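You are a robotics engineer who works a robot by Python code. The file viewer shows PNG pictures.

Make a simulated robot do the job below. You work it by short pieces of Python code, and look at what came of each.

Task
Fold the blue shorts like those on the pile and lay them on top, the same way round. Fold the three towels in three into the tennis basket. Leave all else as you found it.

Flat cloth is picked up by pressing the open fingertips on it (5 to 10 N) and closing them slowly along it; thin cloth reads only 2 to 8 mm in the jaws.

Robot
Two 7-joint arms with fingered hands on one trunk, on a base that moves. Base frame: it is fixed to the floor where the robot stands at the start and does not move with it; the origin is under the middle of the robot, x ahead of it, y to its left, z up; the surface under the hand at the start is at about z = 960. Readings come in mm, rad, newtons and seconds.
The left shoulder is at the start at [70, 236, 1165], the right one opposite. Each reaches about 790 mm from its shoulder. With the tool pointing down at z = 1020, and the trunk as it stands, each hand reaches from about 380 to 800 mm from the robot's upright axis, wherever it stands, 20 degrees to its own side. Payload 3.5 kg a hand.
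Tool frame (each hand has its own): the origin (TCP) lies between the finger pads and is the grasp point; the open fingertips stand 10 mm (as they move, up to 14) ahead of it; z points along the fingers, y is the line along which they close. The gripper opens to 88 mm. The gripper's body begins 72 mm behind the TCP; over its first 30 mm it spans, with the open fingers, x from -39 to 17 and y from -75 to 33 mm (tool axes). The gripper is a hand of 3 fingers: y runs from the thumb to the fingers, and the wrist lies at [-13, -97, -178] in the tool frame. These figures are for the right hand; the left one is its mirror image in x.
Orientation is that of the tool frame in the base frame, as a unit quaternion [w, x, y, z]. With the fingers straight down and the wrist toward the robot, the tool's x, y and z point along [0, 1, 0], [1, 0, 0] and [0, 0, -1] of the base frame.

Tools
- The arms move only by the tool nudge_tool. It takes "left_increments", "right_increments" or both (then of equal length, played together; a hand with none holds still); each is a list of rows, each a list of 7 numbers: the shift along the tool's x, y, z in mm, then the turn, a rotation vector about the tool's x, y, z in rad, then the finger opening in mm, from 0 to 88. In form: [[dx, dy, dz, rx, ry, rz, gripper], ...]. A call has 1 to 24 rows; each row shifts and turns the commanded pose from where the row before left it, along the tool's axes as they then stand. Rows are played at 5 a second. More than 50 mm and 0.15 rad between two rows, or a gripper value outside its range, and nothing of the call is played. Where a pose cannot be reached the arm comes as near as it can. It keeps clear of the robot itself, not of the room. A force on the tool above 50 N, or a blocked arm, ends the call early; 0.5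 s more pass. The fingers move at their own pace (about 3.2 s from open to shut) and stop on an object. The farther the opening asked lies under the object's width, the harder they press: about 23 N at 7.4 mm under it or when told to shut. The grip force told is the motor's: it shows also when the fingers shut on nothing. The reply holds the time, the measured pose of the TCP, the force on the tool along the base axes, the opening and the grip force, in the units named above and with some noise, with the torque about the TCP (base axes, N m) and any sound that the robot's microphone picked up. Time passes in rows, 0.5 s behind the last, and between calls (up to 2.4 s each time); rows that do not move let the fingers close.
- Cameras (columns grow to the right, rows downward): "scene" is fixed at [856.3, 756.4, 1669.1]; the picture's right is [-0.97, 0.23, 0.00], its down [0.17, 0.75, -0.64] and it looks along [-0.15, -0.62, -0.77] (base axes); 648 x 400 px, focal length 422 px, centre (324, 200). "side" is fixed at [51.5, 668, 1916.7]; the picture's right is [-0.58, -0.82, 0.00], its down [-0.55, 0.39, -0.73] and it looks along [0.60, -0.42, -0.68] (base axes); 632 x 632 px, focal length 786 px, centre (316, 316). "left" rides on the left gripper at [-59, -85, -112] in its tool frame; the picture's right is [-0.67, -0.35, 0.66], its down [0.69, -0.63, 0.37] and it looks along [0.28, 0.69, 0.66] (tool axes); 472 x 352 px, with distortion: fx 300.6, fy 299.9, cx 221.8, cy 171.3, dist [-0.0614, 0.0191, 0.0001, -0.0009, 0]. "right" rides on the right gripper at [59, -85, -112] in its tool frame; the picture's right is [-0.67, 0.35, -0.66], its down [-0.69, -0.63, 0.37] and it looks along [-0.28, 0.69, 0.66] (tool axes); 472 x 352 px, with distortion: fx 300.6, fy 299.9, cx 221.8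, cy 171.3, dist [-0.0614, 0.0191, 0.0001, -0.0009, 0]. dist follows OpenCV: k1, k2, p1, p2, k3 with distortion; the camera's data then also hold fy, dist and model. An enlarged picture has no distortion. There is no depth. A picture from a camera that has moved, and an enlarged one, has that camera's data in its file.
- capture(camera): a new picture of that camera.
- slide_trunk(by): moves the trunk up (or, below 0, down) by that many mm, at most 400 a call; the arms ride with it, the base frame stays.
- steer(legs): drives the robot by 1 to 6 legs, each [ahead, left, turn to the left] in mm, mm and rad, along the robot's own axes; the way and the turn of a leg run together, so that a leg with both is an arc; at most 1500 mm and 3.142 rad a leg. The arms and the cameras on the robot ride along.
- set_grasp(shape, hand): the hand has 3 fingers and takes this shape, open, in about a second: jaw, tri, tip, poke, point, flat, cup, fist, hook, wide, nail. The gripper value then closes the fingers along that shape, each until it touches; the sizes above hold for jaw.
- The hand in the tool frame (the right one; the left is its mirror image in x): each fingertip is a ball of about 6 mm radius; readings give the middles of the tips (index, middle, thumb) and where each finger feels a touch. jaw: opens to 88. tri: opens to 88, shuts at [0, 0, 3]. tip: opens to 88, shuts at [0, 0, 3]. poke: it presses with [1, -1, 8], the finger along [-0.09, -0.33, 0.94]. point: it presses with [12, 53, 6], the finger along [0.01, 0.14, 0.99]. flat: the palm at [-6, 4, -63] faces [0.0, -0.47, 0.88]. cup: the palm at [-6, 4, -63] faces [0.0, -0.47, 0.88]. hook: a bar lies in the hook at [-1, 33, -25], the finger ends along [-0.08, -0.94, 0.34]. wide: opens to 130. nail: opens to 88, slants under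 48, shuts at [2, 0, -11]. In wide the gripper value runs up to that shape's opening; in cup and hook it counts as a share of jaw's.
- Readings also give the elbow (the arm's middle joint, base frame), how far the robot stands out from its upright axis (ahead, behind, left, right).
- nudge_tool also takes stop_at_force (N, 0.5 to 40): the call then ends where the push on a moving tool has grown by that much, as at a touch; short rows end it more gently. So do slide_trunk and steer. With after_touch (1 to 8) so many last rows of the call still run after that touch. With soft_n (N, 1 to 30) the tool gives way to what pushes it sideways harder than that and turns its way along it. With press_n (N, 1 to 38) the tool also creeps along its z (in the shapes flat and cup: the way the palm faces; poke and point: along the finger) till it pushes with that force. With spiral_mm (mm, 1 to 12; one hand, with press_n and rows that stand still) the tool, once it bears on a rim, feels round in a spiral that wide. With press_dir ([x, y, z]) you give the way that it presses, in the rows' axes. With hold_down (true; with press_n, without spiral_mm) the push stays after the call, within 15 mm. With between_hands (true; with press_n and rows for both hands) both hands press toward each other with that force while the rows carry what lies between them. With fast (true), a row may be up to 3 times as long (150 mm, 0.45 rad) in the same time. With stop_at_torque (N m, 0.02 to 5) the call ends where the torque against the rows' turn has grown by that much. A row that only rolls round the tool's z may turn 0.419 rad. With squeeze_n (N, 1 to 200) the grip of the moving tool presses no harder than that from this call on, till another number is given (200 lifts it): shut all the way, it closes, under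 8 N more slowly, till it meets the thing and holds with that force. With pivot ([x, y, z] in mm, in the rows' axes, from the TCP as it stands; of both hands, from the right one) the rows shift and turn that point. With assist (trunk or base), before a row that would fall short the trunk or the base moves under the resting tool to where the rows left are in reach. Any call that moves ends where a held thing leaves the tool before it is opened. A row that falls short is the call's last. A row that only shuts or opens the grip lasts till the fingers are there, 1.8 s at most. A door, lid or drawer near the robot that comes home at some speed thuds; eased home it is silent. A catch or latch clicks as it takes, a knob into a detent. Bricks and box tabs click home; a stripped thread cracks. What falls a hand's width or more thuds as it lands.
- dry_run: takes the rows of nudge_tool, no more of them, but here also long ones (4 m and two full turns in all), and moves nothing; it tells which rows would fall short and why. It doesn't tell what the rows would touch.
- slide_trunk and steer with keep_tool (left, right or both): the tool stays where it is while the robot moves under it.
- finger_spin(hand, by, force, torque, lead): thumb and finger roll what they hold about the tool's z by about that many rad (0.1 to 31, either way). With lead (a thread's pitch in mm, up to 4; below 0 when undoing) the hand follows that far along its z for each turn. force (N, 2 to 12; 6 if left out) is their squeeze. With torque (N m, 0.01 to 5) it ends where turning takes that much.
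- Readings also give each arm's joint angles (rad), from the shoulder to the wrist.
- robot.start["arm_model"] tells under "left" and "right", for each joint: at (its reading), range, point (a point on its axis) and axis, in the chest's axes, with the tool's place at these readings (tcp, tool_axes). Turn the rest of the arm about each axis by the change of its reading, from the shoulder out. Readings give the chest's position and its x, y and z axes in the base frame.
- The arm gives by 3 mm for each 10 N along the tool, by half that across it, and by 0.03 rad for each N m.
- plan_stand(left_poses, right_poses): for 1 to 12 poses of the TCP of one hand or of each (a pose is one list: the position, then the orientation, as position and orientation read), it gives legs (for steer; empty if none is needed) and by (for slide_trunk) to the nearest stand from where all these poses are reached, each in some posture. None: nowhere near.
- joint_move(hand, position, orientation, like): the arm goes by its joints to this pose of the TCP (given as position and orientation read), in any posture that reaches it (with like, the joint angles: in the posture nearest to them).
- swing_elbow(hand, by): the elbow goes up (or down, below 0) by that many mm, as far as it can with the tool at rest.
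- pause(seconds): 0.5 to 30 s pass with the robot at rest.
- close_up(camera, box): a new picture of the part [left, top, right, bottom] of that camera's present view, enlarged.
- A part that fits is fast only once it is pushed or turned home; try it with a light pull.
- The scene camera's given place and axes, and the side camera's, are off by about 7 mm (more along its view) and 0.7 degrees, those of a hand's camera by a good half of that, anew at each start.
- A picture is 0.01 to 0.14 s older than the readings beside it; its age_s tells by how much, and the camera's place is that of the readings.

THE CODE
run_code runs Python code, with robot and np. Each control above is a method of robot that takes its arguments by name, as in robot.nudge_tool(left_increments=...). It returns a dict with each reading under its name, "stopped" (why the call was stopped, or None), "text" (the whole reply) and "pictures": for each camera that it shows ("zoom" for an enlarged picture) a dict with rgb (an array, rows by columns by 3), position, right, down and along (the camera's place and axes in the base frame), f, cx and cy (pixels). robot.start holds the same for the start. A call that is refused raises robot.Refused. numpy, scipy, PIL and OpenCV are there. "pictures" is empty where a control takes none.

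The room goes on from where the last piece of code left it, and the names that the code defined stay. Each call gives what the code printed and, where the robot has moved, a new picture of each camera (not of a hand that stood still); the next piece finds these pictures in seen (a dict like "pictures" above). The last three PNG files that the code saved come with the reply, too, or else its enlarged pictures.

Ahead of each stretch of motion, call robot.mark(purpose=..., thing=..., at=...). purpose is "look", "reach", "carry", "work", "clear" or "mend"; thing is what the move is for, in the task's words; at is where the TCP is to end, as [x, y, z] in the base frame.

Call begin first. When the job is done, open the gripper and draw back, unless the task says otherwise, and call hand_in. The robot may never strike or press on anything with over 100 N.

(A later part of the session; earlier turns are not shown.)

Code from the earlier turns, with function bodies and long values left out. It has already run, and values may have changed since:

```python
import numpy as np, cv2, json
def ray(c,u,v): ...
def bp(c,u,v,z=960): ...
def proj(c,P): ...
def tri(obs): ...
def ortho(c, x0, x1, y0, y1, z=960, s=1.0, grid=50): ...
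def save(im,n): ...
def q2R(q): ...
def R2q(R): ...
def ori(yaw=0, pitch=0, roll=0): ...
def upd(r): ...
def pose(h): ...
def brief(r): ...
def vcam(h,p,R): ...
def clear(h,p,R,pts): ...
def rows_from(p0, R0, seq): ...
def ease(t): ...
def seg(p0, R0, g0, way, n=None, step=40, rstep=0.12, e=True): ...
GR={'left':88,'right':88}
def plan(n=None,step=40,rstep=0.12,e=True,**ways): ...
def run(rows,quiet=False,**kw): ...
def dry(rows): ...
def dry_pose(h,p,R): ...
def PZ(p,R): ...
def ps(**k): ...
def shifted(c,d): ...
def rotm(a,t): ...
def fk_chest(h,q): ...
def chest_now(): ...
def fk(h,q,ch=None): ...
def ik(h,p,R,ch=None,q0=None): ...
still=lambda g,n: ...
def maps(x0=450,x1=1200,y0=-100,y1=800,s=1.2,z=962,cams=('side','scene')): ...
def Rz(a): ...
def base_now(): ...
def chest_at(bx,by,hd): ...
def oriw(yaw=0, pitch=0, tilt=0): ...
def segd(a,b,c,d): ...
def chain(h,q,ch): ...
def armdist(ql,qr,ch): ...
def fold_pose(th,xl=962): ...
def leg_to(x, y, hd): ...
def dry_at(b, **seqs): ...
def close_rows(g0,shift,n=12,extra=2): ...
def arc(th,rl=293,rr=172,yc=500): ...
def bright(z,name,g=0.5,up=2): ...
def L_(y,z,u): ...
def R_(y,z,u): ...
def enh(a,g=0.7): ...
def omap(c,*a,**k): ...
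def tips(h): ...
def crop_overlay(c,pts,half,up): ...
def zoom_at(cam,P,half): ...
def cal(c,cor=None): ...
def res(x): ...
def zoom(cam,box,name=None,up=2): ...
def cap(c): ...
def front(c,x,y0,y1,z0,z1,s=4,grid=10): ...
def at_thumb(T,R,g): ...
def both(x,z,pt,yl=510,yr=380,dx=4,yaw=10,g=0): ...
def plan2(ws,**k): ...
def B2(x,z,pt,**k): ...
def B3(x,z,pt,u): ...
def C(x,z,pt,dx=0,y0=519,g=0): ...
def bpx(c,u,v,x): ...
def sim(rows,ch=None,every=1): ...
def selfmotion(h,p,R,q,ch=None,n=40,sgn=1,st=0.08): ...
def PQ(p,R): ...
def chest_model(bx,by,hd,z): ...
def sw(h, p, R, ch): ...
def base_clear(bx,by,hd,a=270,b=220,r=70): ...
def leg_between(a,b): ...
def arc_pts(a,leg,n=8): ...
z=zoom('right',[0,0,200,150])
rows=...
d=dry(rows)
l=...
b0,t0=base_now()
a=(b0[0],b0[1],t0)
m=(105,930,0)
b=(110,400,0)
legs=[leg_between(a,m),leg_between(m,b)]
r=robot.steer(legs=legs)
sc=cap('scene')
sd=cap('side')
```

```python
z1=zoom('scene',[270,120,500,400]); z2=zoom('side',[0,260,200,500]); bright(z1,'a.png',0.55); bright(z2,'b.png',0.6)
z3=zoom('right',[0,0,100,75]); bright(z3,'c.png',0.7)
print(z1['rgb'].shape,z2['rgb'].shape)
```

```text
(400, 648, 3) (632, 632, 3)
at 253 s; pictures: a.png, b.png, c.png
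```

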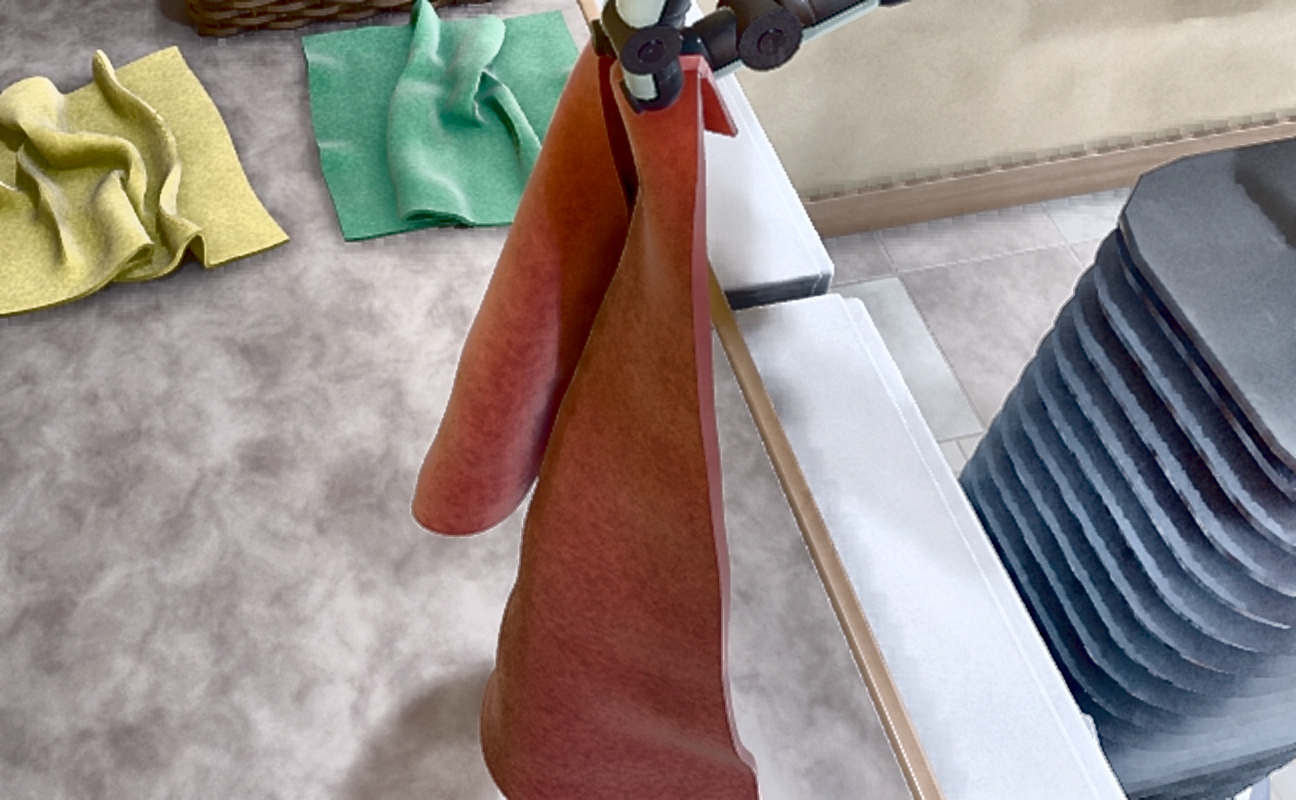

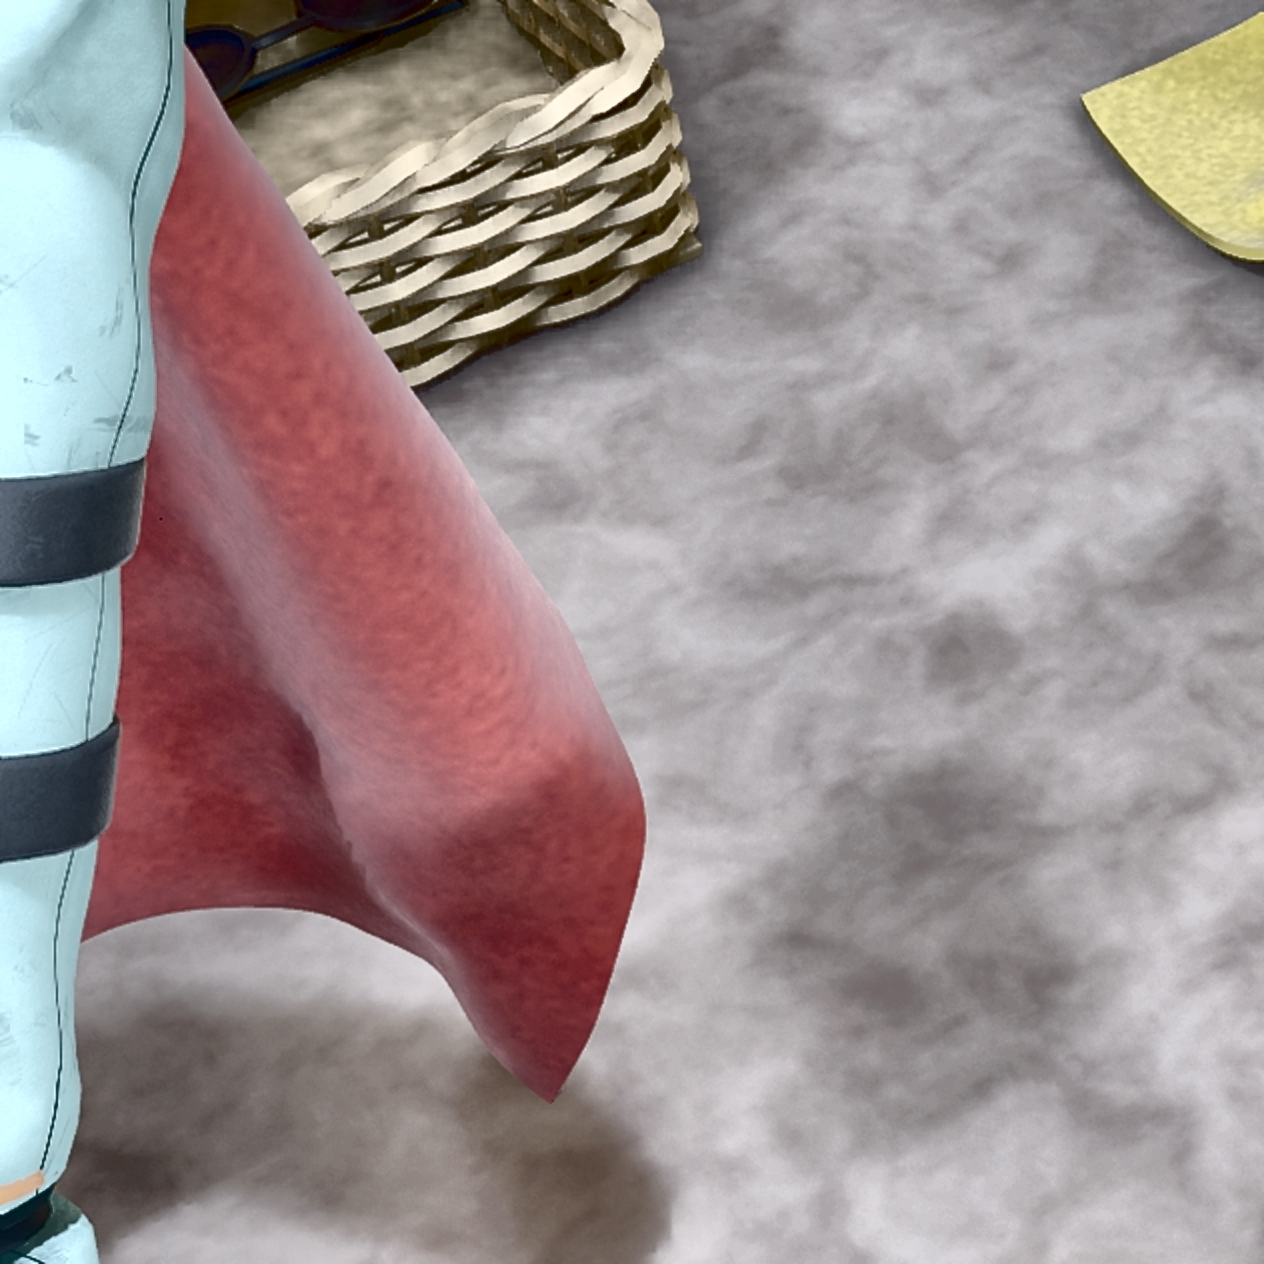

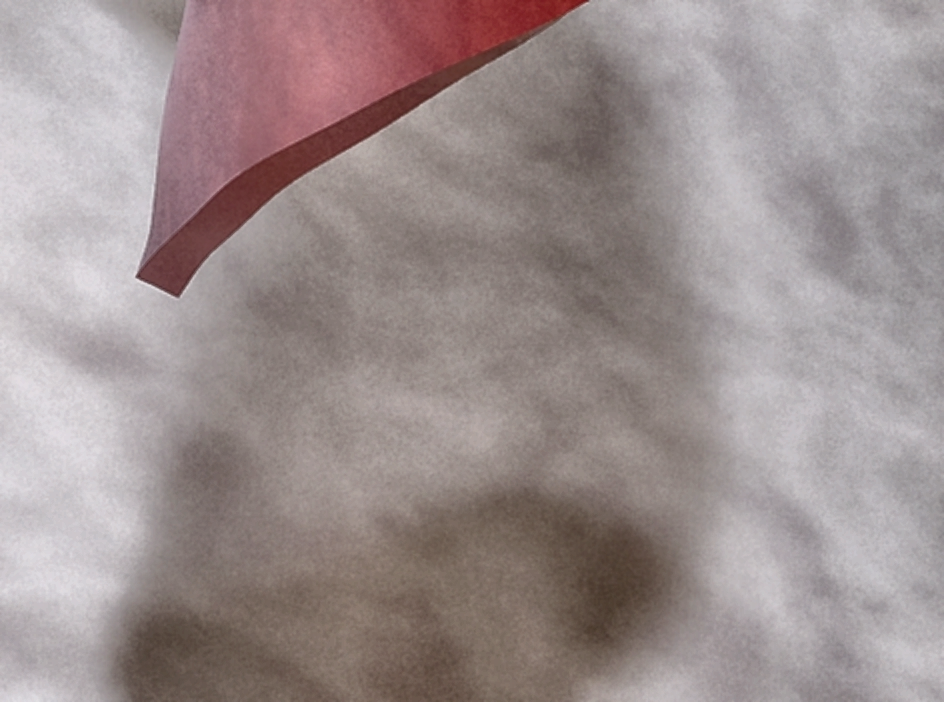

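```python
print('C',tri([(z2,276,551),(z3,79,143)]))
sc=cap('scene'); sd=cap('side'); 
z4=zoom('scene',[310,320,440,400]); z5=zoom('side',[0,400,130,530]); bright(z4,'a.png',0.55); bright(z5,'b.png',0.6)
print('D',tri([(sc,421,395),(sd,16,484)]))
r=robot.dry_run(left_increments=still(0,1)); print(r['text'])
```

```text
C (array([ 739.04880645,  530.78897713, 1056.04149276]), [0.28075053046315784, 0.2807505304634945])
D (array([ 710.12900847,  641.11091992, 1144.45470866]), [1.0880891866481857, 1.088089186648362])
every row is in reach
left fingertips at the last pose, as now bent (base frame): [[778.0, 581.0, 1503.0], [776.0, 596.0, 1502.0], [768.0, 586.0, 1497.0]]
at 253 s; pictures: scene, side, a.png, b.png
```

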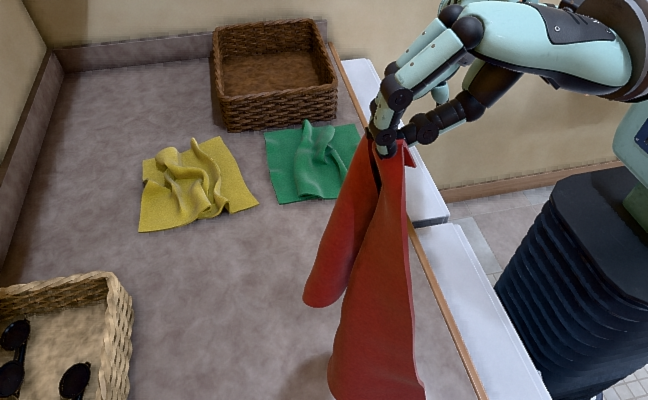

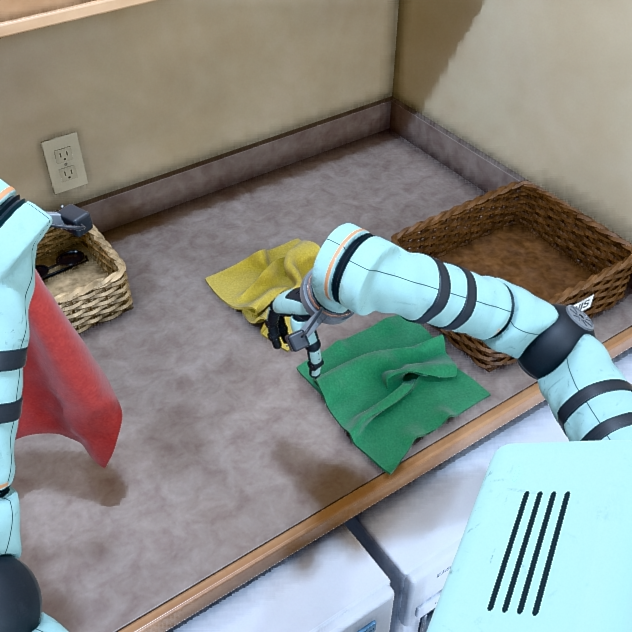

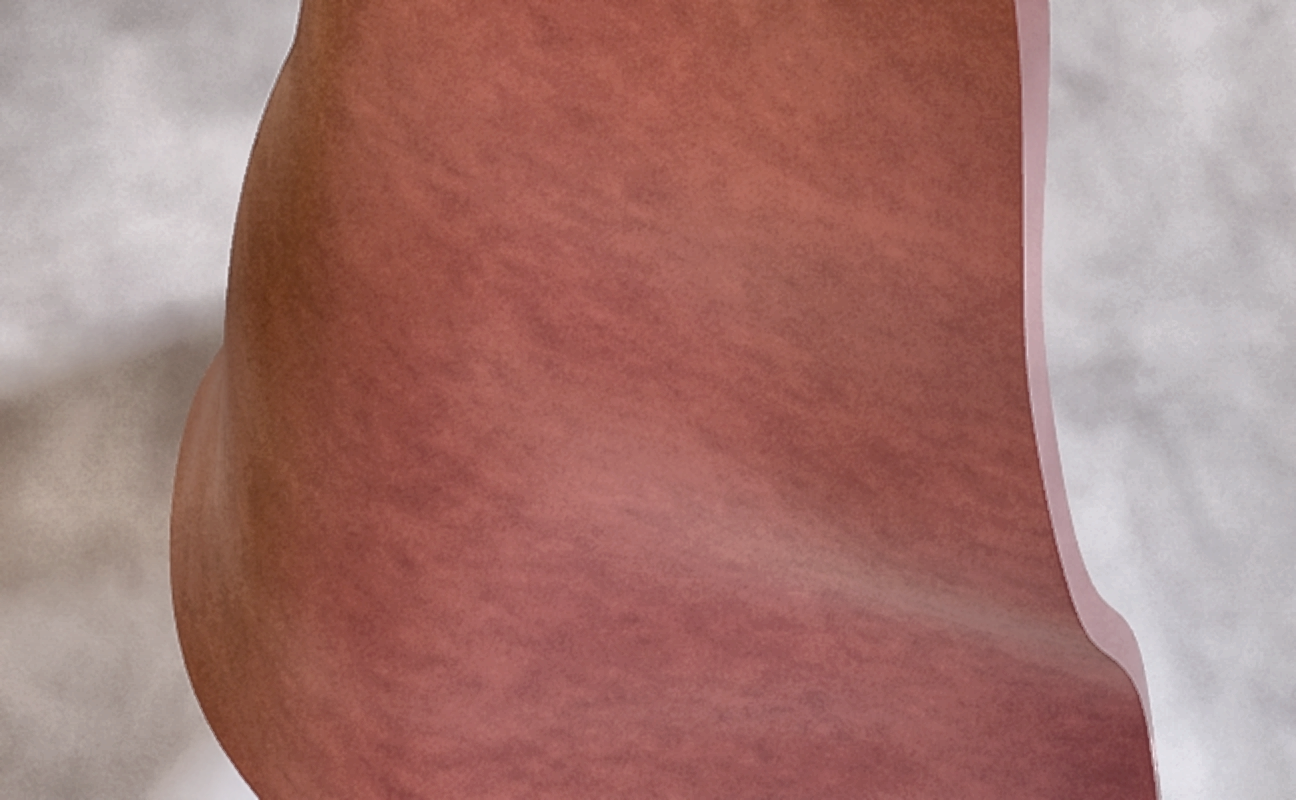

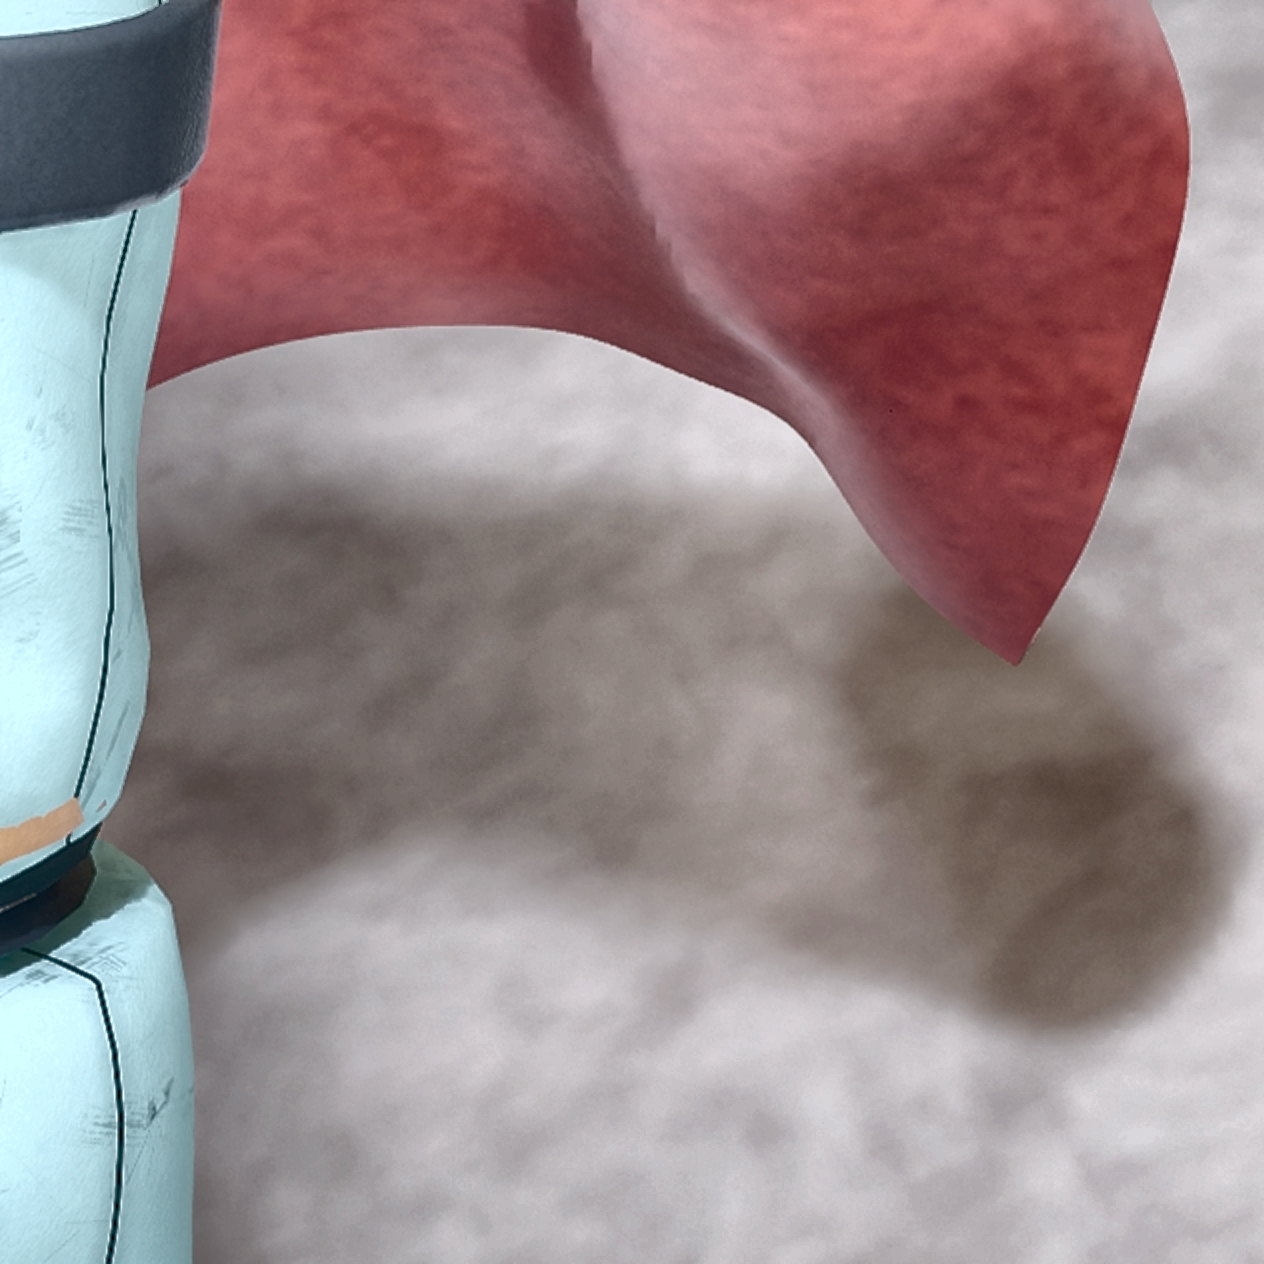

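```python
robot.mark(purpose='carry',thing='red towel, laid out on the free counter',at=[868,505,1070])
Lw=[([700,450,1470],ori(-6,40),0),([628,340,1425],ori(-10,36),0),([655,358,1378],ori(-10,35),0),([720,400,1300],ori(-10,34),0),([800,455,1200],ori(-10,34),0),([868,505,1085],ori(-10,36),0)]
sl=seg(*pose('left'),0,Lw,step=26)
n=len(sl); n1=int(n*0.45)
sr=seg(*pose('right'),GR['right'],[([600,185,1150],ori(6,2),44)],n=n1); sr+= [sr[-1]]*(n-n1)
rows={'left_increments':rows_from(*pose('left'),sl),'right_increments':rows_from(*pose('right'),sr)}
print(n); o=sim(rows,every=5)
k=[0,int(n*.25),int(n*.4),int(n*.5),int(n*.6),int(n*.8),n-1]
d=robot.dry_run(left_increments=rows_from(*pose('left'),[sl[i] for i in k]),right_increments=rows_from(*pose('right'),[sr[i] for i in k])); print(d['text'])
if 'every row' in d['text']:
    r=run(rows)
    zs=zoom('scene',[200,190,540,400]); zd=zoom('side',[0,300,320,620]); bright(zs,'a.png',0.7); bright(zd,'b.png',0.7)
```

```text
36
left elbow: [(434, 705, 1348), (441, 681, 1337), (445, 632, 1326), (444, 595, 1297), (447, 656, 1238), (438, 691, 1205), (431, 697, 1184), (431, 681, 1174), (431, 681, 1174)] max q4 1.59 err 0.0 q end [ 1.21  0.4  -0.81  0.86  0.37 -0.6   1.03]
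right elbow: [(419, 57, 1277), (402, 27, 1240), (372, -3, 1193), (345, -20, 1161), (345, -20, 1161), (345, -20, 1161), (345, -20, 1161), (345, -20, 1161), (345, -20, 1161)] max q4 2.01 err 0.0 q end [ 0.87  0.88 -0.32  2.01  1.6  -2.13  1.42]
every row is in reach
left fingertips at the last pose, as now bent (base frame): [[875.0, 498.0, 1088.0], [876.0, 513.0, 1086.0], [866.0, 506.0, 1083.0]]
right fingertips at the last pose, as now bent (base frame): [[632.0, 195.0, 1149.0], [635.0, 181.0, 1149.0], [565.0, 183.0, 1146.0]]
t 262.2 stopped: None
  left [869.0, 506.4, 1085.5] y [ 0.8  -0.14  0.59] z [ 0.58 -0.1  -0.81] F [0.1, 1.1, -0.7] w 2.3 gf 22.6 elbow [430.0, 680.0, 1173.0]
  right [599.7, 186.5, 1150.5] y [0.99 0.1  0.04] z [ 0.04  0.   -1.  ] F [1.4, -1.6, 0.7] w 44.9 gf 0.2 elbow [345.0, -18.0, 1162.0]
  base [103.9, 415.2, -0.003] chest [87.5, 414.4, 1257.7] trunk [-333.0, 122.0]
   left joints allow a turn about the tool's z of : [0.175, -0.873]
   right joints allow a turn about the tool's z of : [1.047, -1.92]
   stops so far : 3
at 262 s; pictures: scene, right, left, side, a.png, b.png
```

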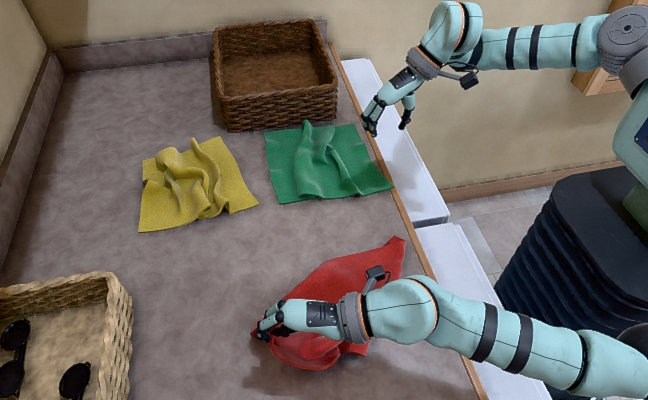

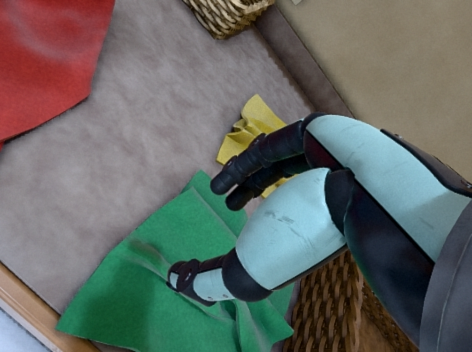

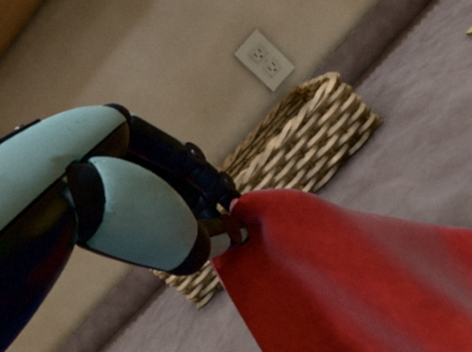

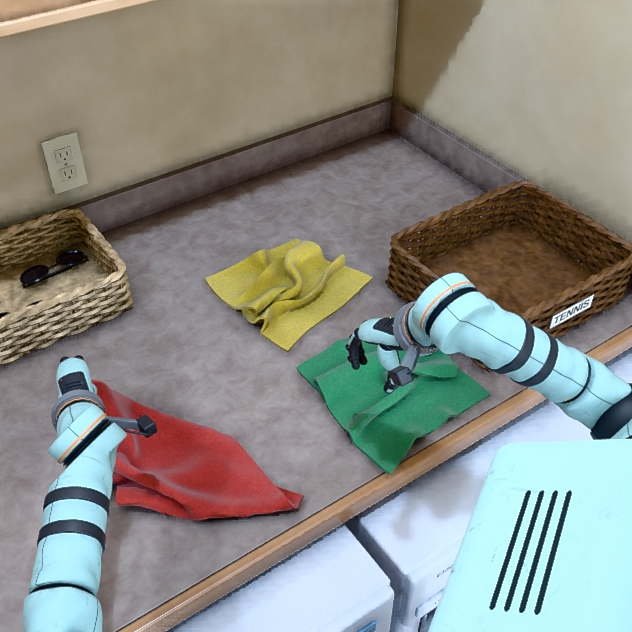

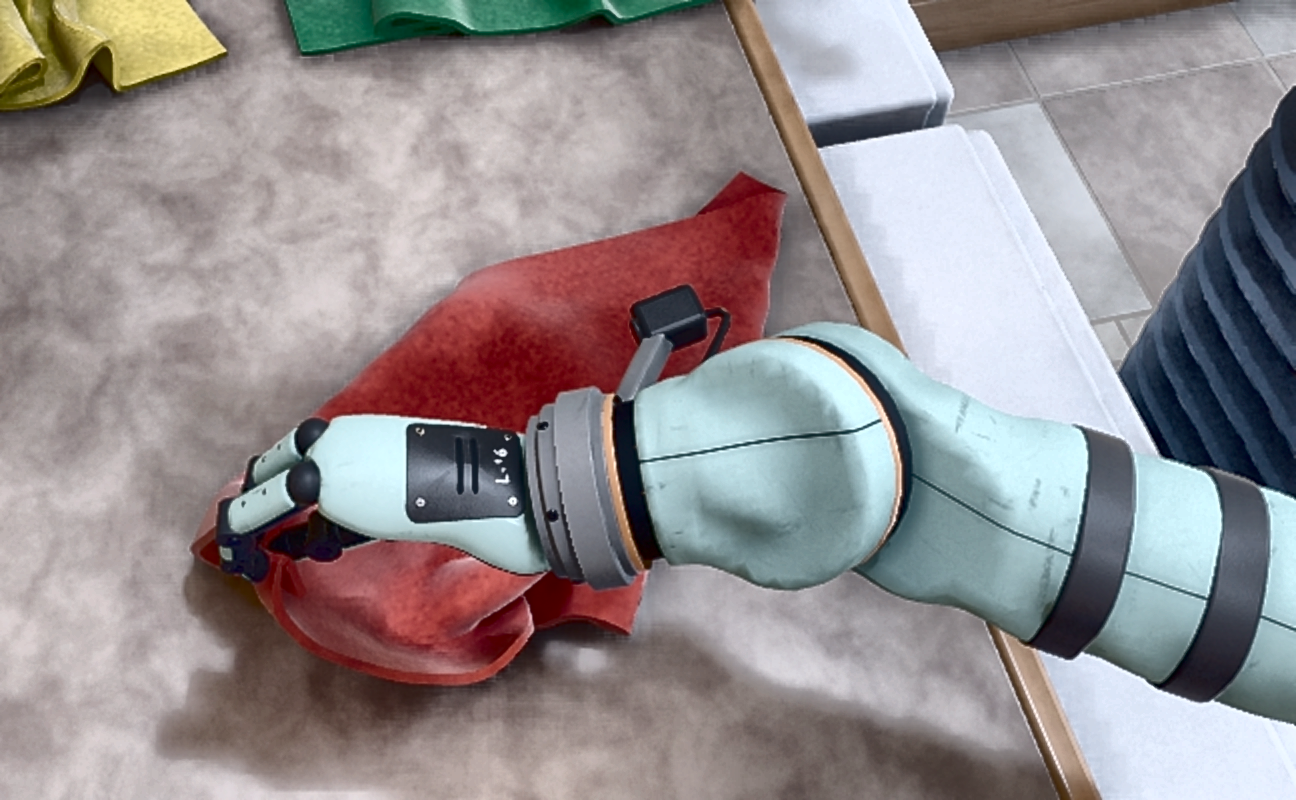

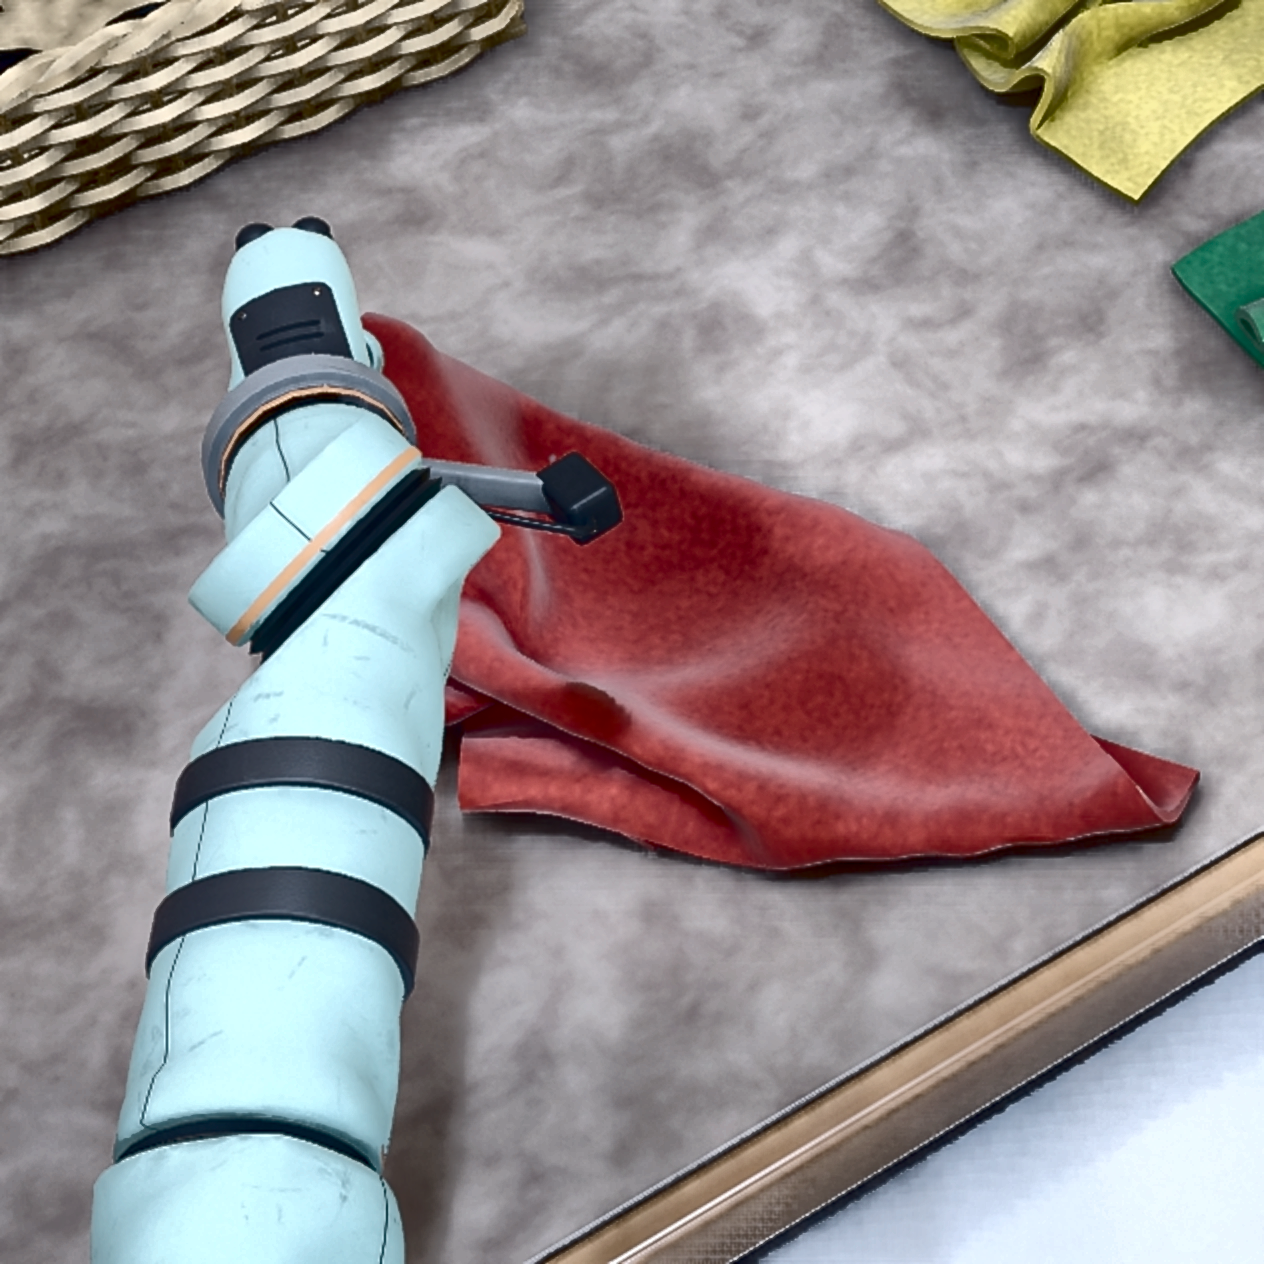

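```python
save(np.hstack([omap(zs,540,960,240,620,z=963,s=1.7),omap(zd,540,960,240,620,z=963,s=1.7)]),'a.png')
for n,a,b in [('D',(628,634),(461,808)),('C tip',(742,172),(1198,772)),('C fold',(786,194),(1172,824)),('D2',(600,590),(463,738))]:
    print(n,tri([(zs,a[0]/2,a[1]/2),(zd,b[0]/2,b[1]/2)]))
z=zoom('side',[90,440,200,550]); bright(z,'b.png',0.7); z=zoom('side',[240,460,320,540]); bright(z,'c.png',0.7,up=1)
```

```text
D (array([733.33661321, 530.15969478, 979.1327107 ]), [0.08606173288005642, 0.08606173288035471])
C tip (array([600.92177382, 302.08012503, 965.18242039]), [0.11773204393955064, 0.11773204393949808])
C fold (array([584.99265544, 324.42510624, 970.89487628]), [0.15109100135217426, 0.15109100135231424])
D2 (array([ 743.44275689,  519.03212071, 1002.75046459]), [1.6823687209936926, 1.6823687209938074])
at 262 s; pictures: a.png, b.png, c.png
```

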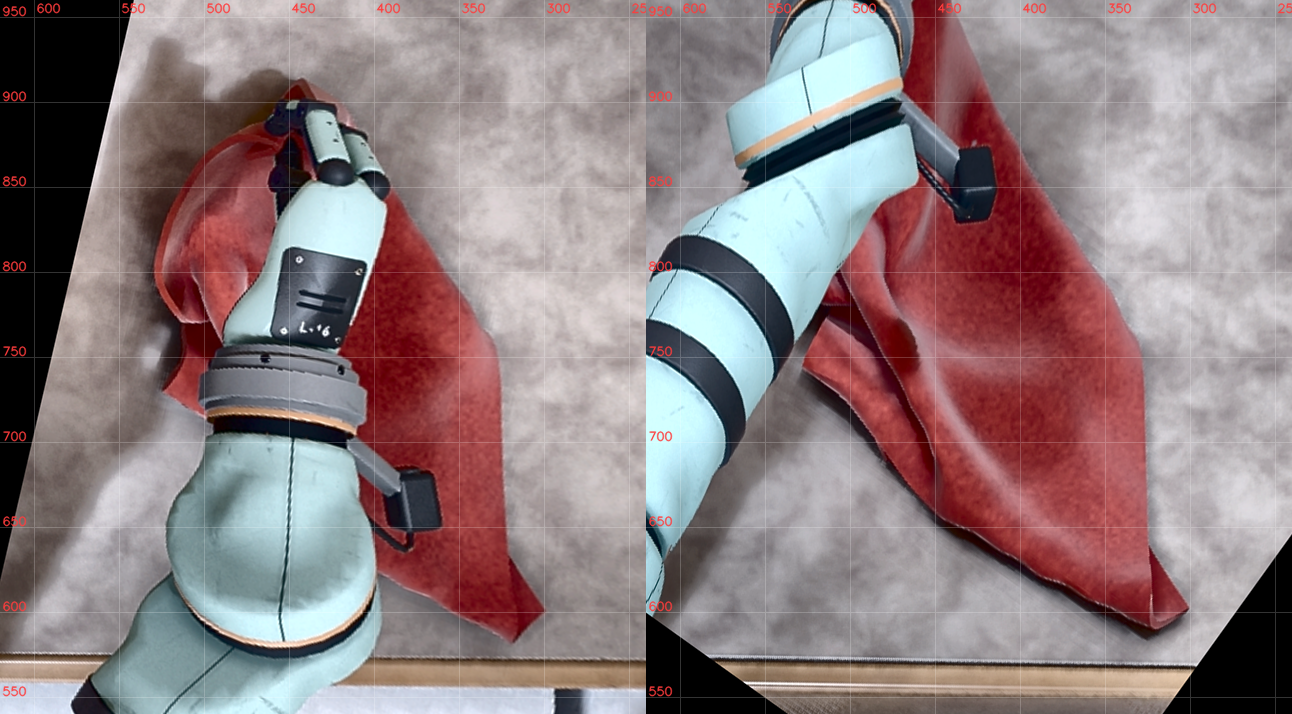

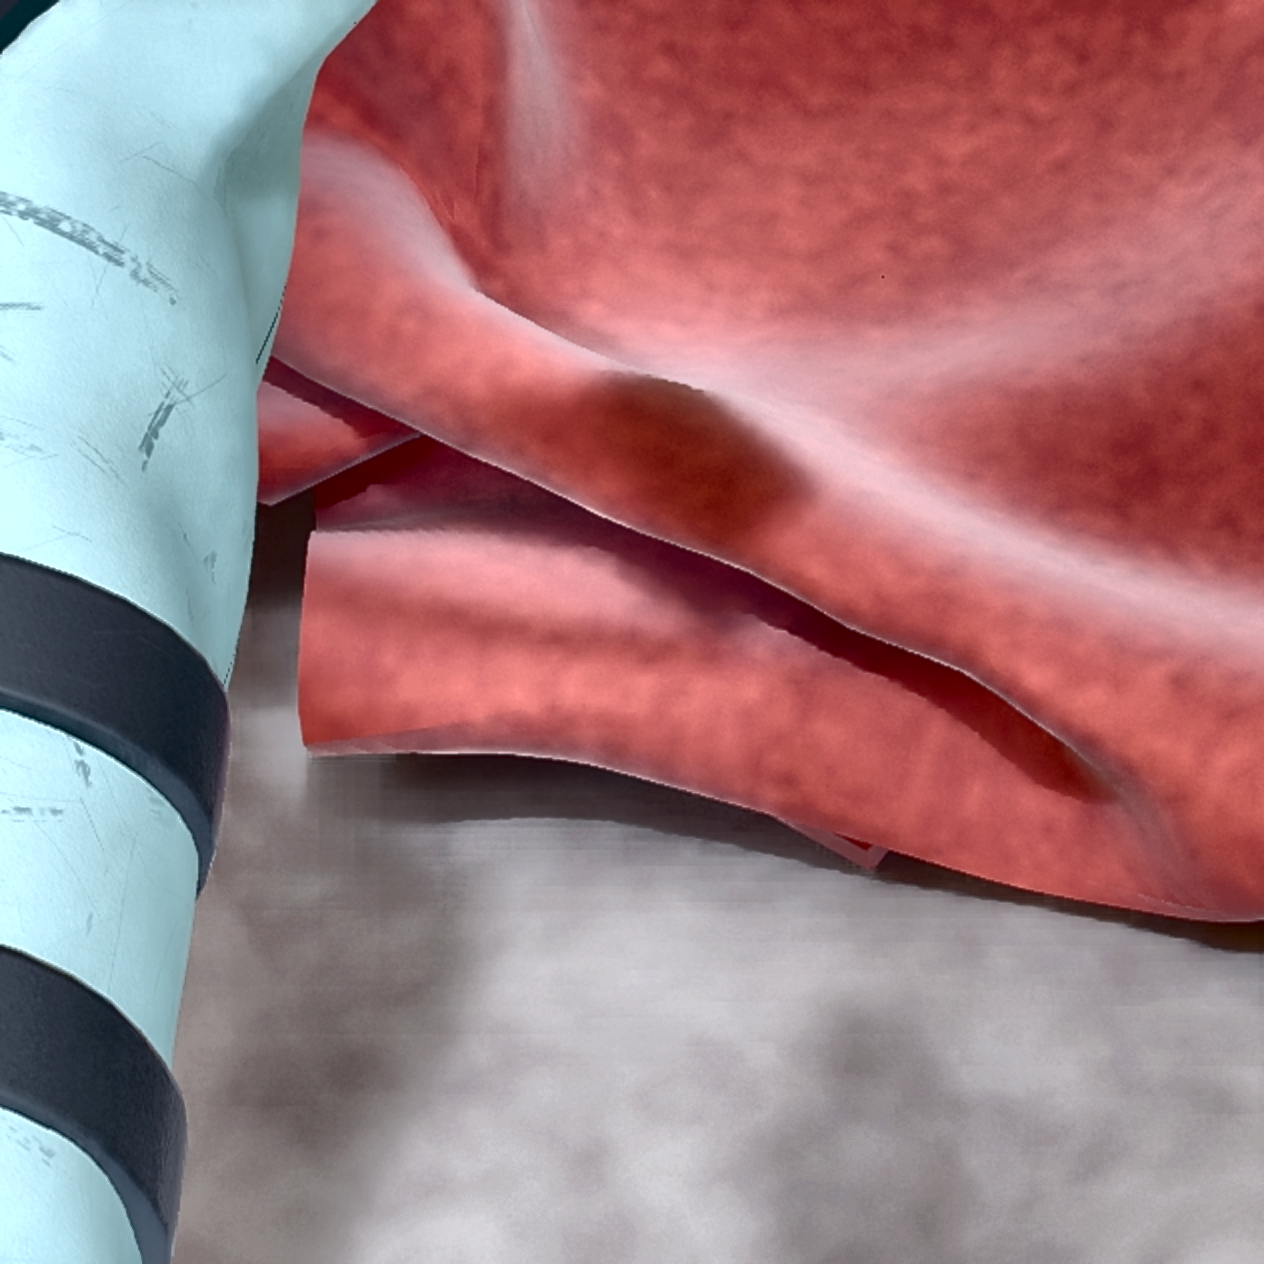

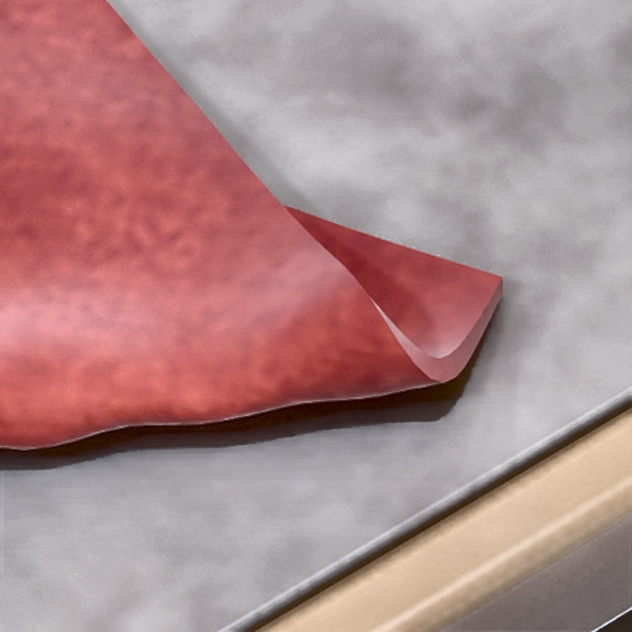

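```python
robot.mark(purpose='mend',thing='red towel: second corner, to spread it',at=[612,342,972])
rows=plan(right=[([608,300,1060],ori(-16,6),44),([612,342,1000],ori(-28,7),44),([612,342,978],ori(-28,7),44)],step=32)
o=sim(rows,every=3); d=dry(rows)
if 'every row' in d['text'] and min(x[0][2] for x in o['right'])>1030:
    r=run(rows,quiet=True)
    r=robot.nudge_tool(right_increments=still(44,5),press_n=7); upd(r); brief(r); print(tips('right'))
    r=robot.nudge_tool(right_increments=close_rows(44,-8,n=10),press_n=7); upd(r); GR['right']=0; brief(r); print(tips('right'))
    z=zoom('right',[110,140,330,305]); bright(z,'a.png',0.7); zs=zoom('scene',[300,190,500,330]); bright(zs,'b.png',0.7)
```

```text
right elbow: [(351, -11, 1158), (374, 36, 1136), (385, 107, 1102), (379, 129, 1087), (379, 129, 1087)] max q4 2.03 err 0.0 q end [ 0.91  0.35 -0.91  1.68  1.   -2.35  2.35]
every row is in reach
right fingertips at the last pose, as now bent (base frame): [[639.0, 333.0, 978.0], [633.0, 320.0, 977.0], [587.0, 355.0, 972.0]]
t 266.8 stopped: None
  left [868.8, 507.5, 1085.5] y [ 0.8  -0.14  0.59] z [ 0.58 -0.1  -0.81] F [-0.3, 2.5, -0.4] w 2.3 gf 22.8 elbow [430.0, 680.0, 1173.0]
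  right [612.8, 341.2, 974.0] y [ 0.88 -0.46  0.12] z [ 0.11 -0.06 -0.99] F [-0.6, -0.1, 3.4] w 44.4 gf 0.1 elbow [377.0, 130.0, 1086.0]
  base [103.9, 415.2, -0.003] chest [87.3, 415.6, 1257.7] trunk [-333.0, 122.0]
   left_mean force : [-0.22, 2.44, -0.47]
   right_mean force : [-0.98, -0.69, 2.46]
   right_touch : [None, None, [3.9, -33.3, 10.2]]
   right joints allow a turn about the tool's z of : [0.698, -5.585]
   stops so far : 3
[[639.35998028 331.84550618 974.40111468]
 [633.70854967 320.24419571 972.72453265]
 [588.48449804 355.48230825 967.92447241]]
t 271.4 stopped: None
  left [868.1, 506.8, 1085.9] y [ 0.8  -0.14  0.59] z [ 0.58 -0.1  -0.81] F [-0.2, 1.5, -0.3] w 2.3 gf 23.2 elbow [430.0, 679.0, 1174.0]
  right [605.9, 344.0, 972.0] y [ 0.88 -0.46  0.13] z [ 0.11 -0.06 -0.99] F [0.3, -2.2, 9.8] w 8.7 gf 23.1 elbow [374.0, 133.0, 1081.0]
  base [103.9, 415.2, -0.003] chest [85.9, 414.9, 1257.8] trunk [-333.0, 122.0]
   left_mean force : [-0.44, 1.49, -0.01]
   right_mean force : [1.07, -1.76, 9.06]
   right joints allow a turn about the tool's z of : [0.698, -5.76]
   stops so far : 3
[[618.69459754 345.49776432 970.25501409]
 [609.83226341 331.17913732 970.46938426]
 [603.47938904 349.58028675 971.29925584]]
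at 271 s; pictures: scene, right, side, a.png, b.png
```

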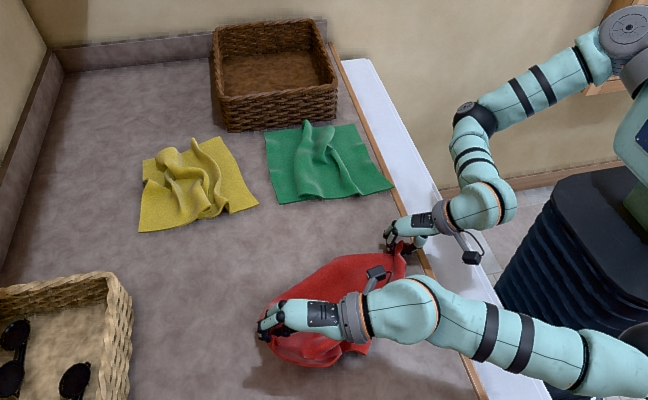

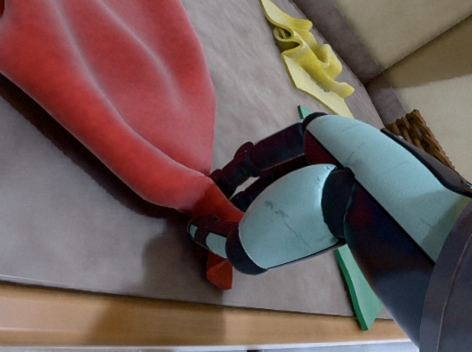

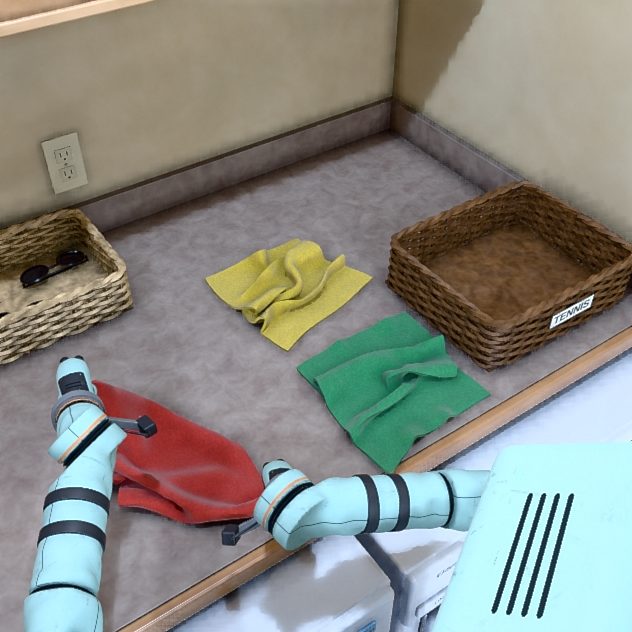

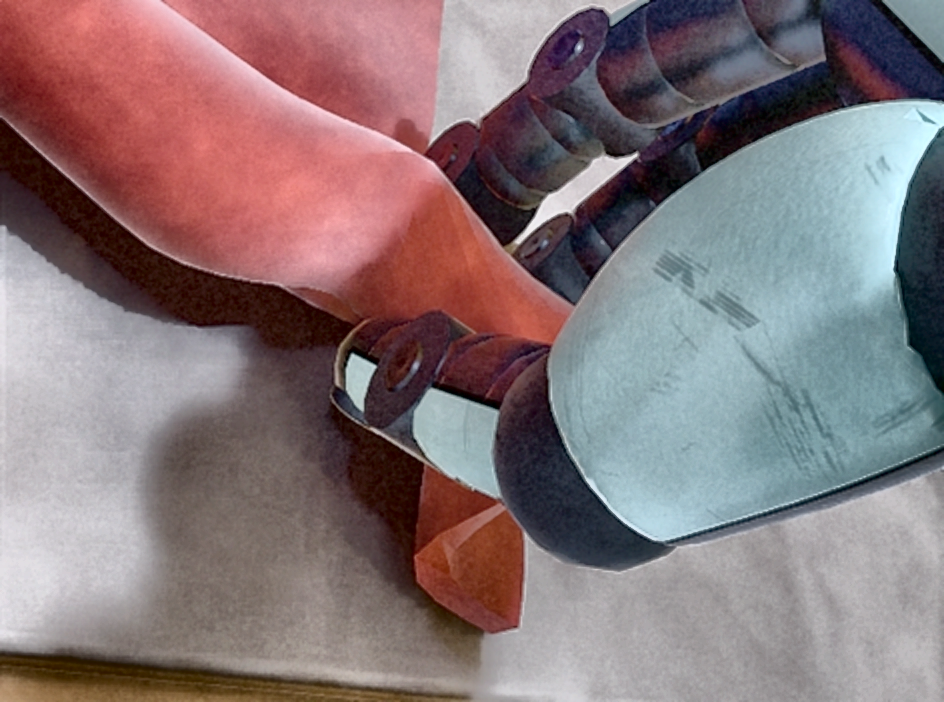

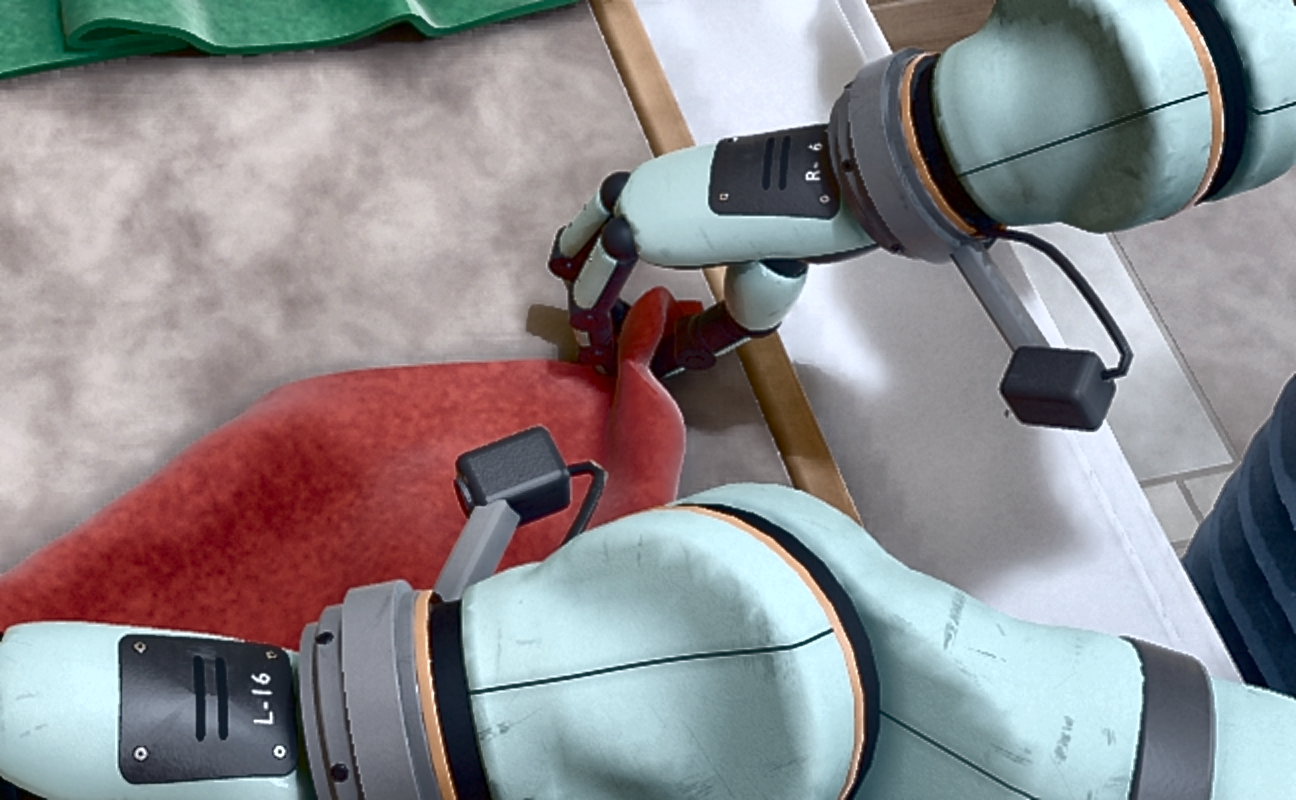

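```python
robot.mark(purpose='work',thing='red towel, spread by its diagonal',at=[610,618,1235])
rows=plan(left=[([850,525,1130],ori(-10,32),0),([770,575,1200],ori(-8,22),0),([610,618,1235],ori(-5,8),0)],right=[([606,335,1030],ori(-26,7),0),([604,295,1150],ori(-14,7),0),([600,246,1235],ori(0,7),0)],step=30)
o=sim(rows,every=3); d=dry(rows)
if 'every row' in d['text'] and min(x[0][2] for h in o for x in o[h])>1060:
    r=run(rows)
    zs=zoom('scene',[270,60,648,400]); zd=zoom('side',[0,250,382,632]); bright(zs,'a.png',0.7); bright(zd,'b.png',0.7)
```

```text
left elbow: [(430, 687, 1179), (427, 725, 1198), (414, 775, 1219), (394, 817, 1240), (369, 851, 1267), (355, 866, 1280)] max q4 1.99 err 0.0 q end [ 1.24  1.15 -0.65  1.99  1.69 -1.87  1.52]
right elbow: [(374, 131, 1082), (379, 132, 1089), (389, 122, 1107), (403, 94, 1146), (406, 75, 1168), (406, 67, 1178)] max q4 1.99 err 0.0 q end [ 1.11  0.59 -0.26  1.97  1.87 -2.8   1.98]
every row is in reach
left fingertips at the last pose, as now bent (base frame): [[617.0, 610.0, 1231.0], [616.0, 625.0, 1231.0], [605.0, 617.0, 1232.0]]
right fingertips at the last pose, as now bent (base frame): [[612.0, 255.0, 1229.0], [611.0, 237.0, 1230.0], [598.0, 251.0, 1231.0]]
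t 275.5 stopped: None
  left [609.1, 617.0, 1233.5] y [ 0.99 -0.08  0.14] z [ 0.14 -0.02 -0.99] F [0.3, -0.1, -0.1] w 1.8 gf 23.1 elbow [356.0, 868.0, 1281.0]
  right [601.5, 247.0, 1232.1] y [0.99 0.   0.12] z [ 0.12  0.   -0.99] F [-1.0, 1.0, 0.5] w 4.1 gf 23.2 elbow [395.0, 21.0, 1227.0]
  base [103.9, 415.2, -0.003] chest [86.7, 415.6, 1257.4] trunk [-333.0, 122.0]
   left joints allow a turn about the tool's z of : [1.92, -1.047]
   right joints allow a turn about the tool's z of : [1.571, -2.094]
   stops so far : 3
at 276 s; pictures: scene, right, left, side, a.png, b.png
```

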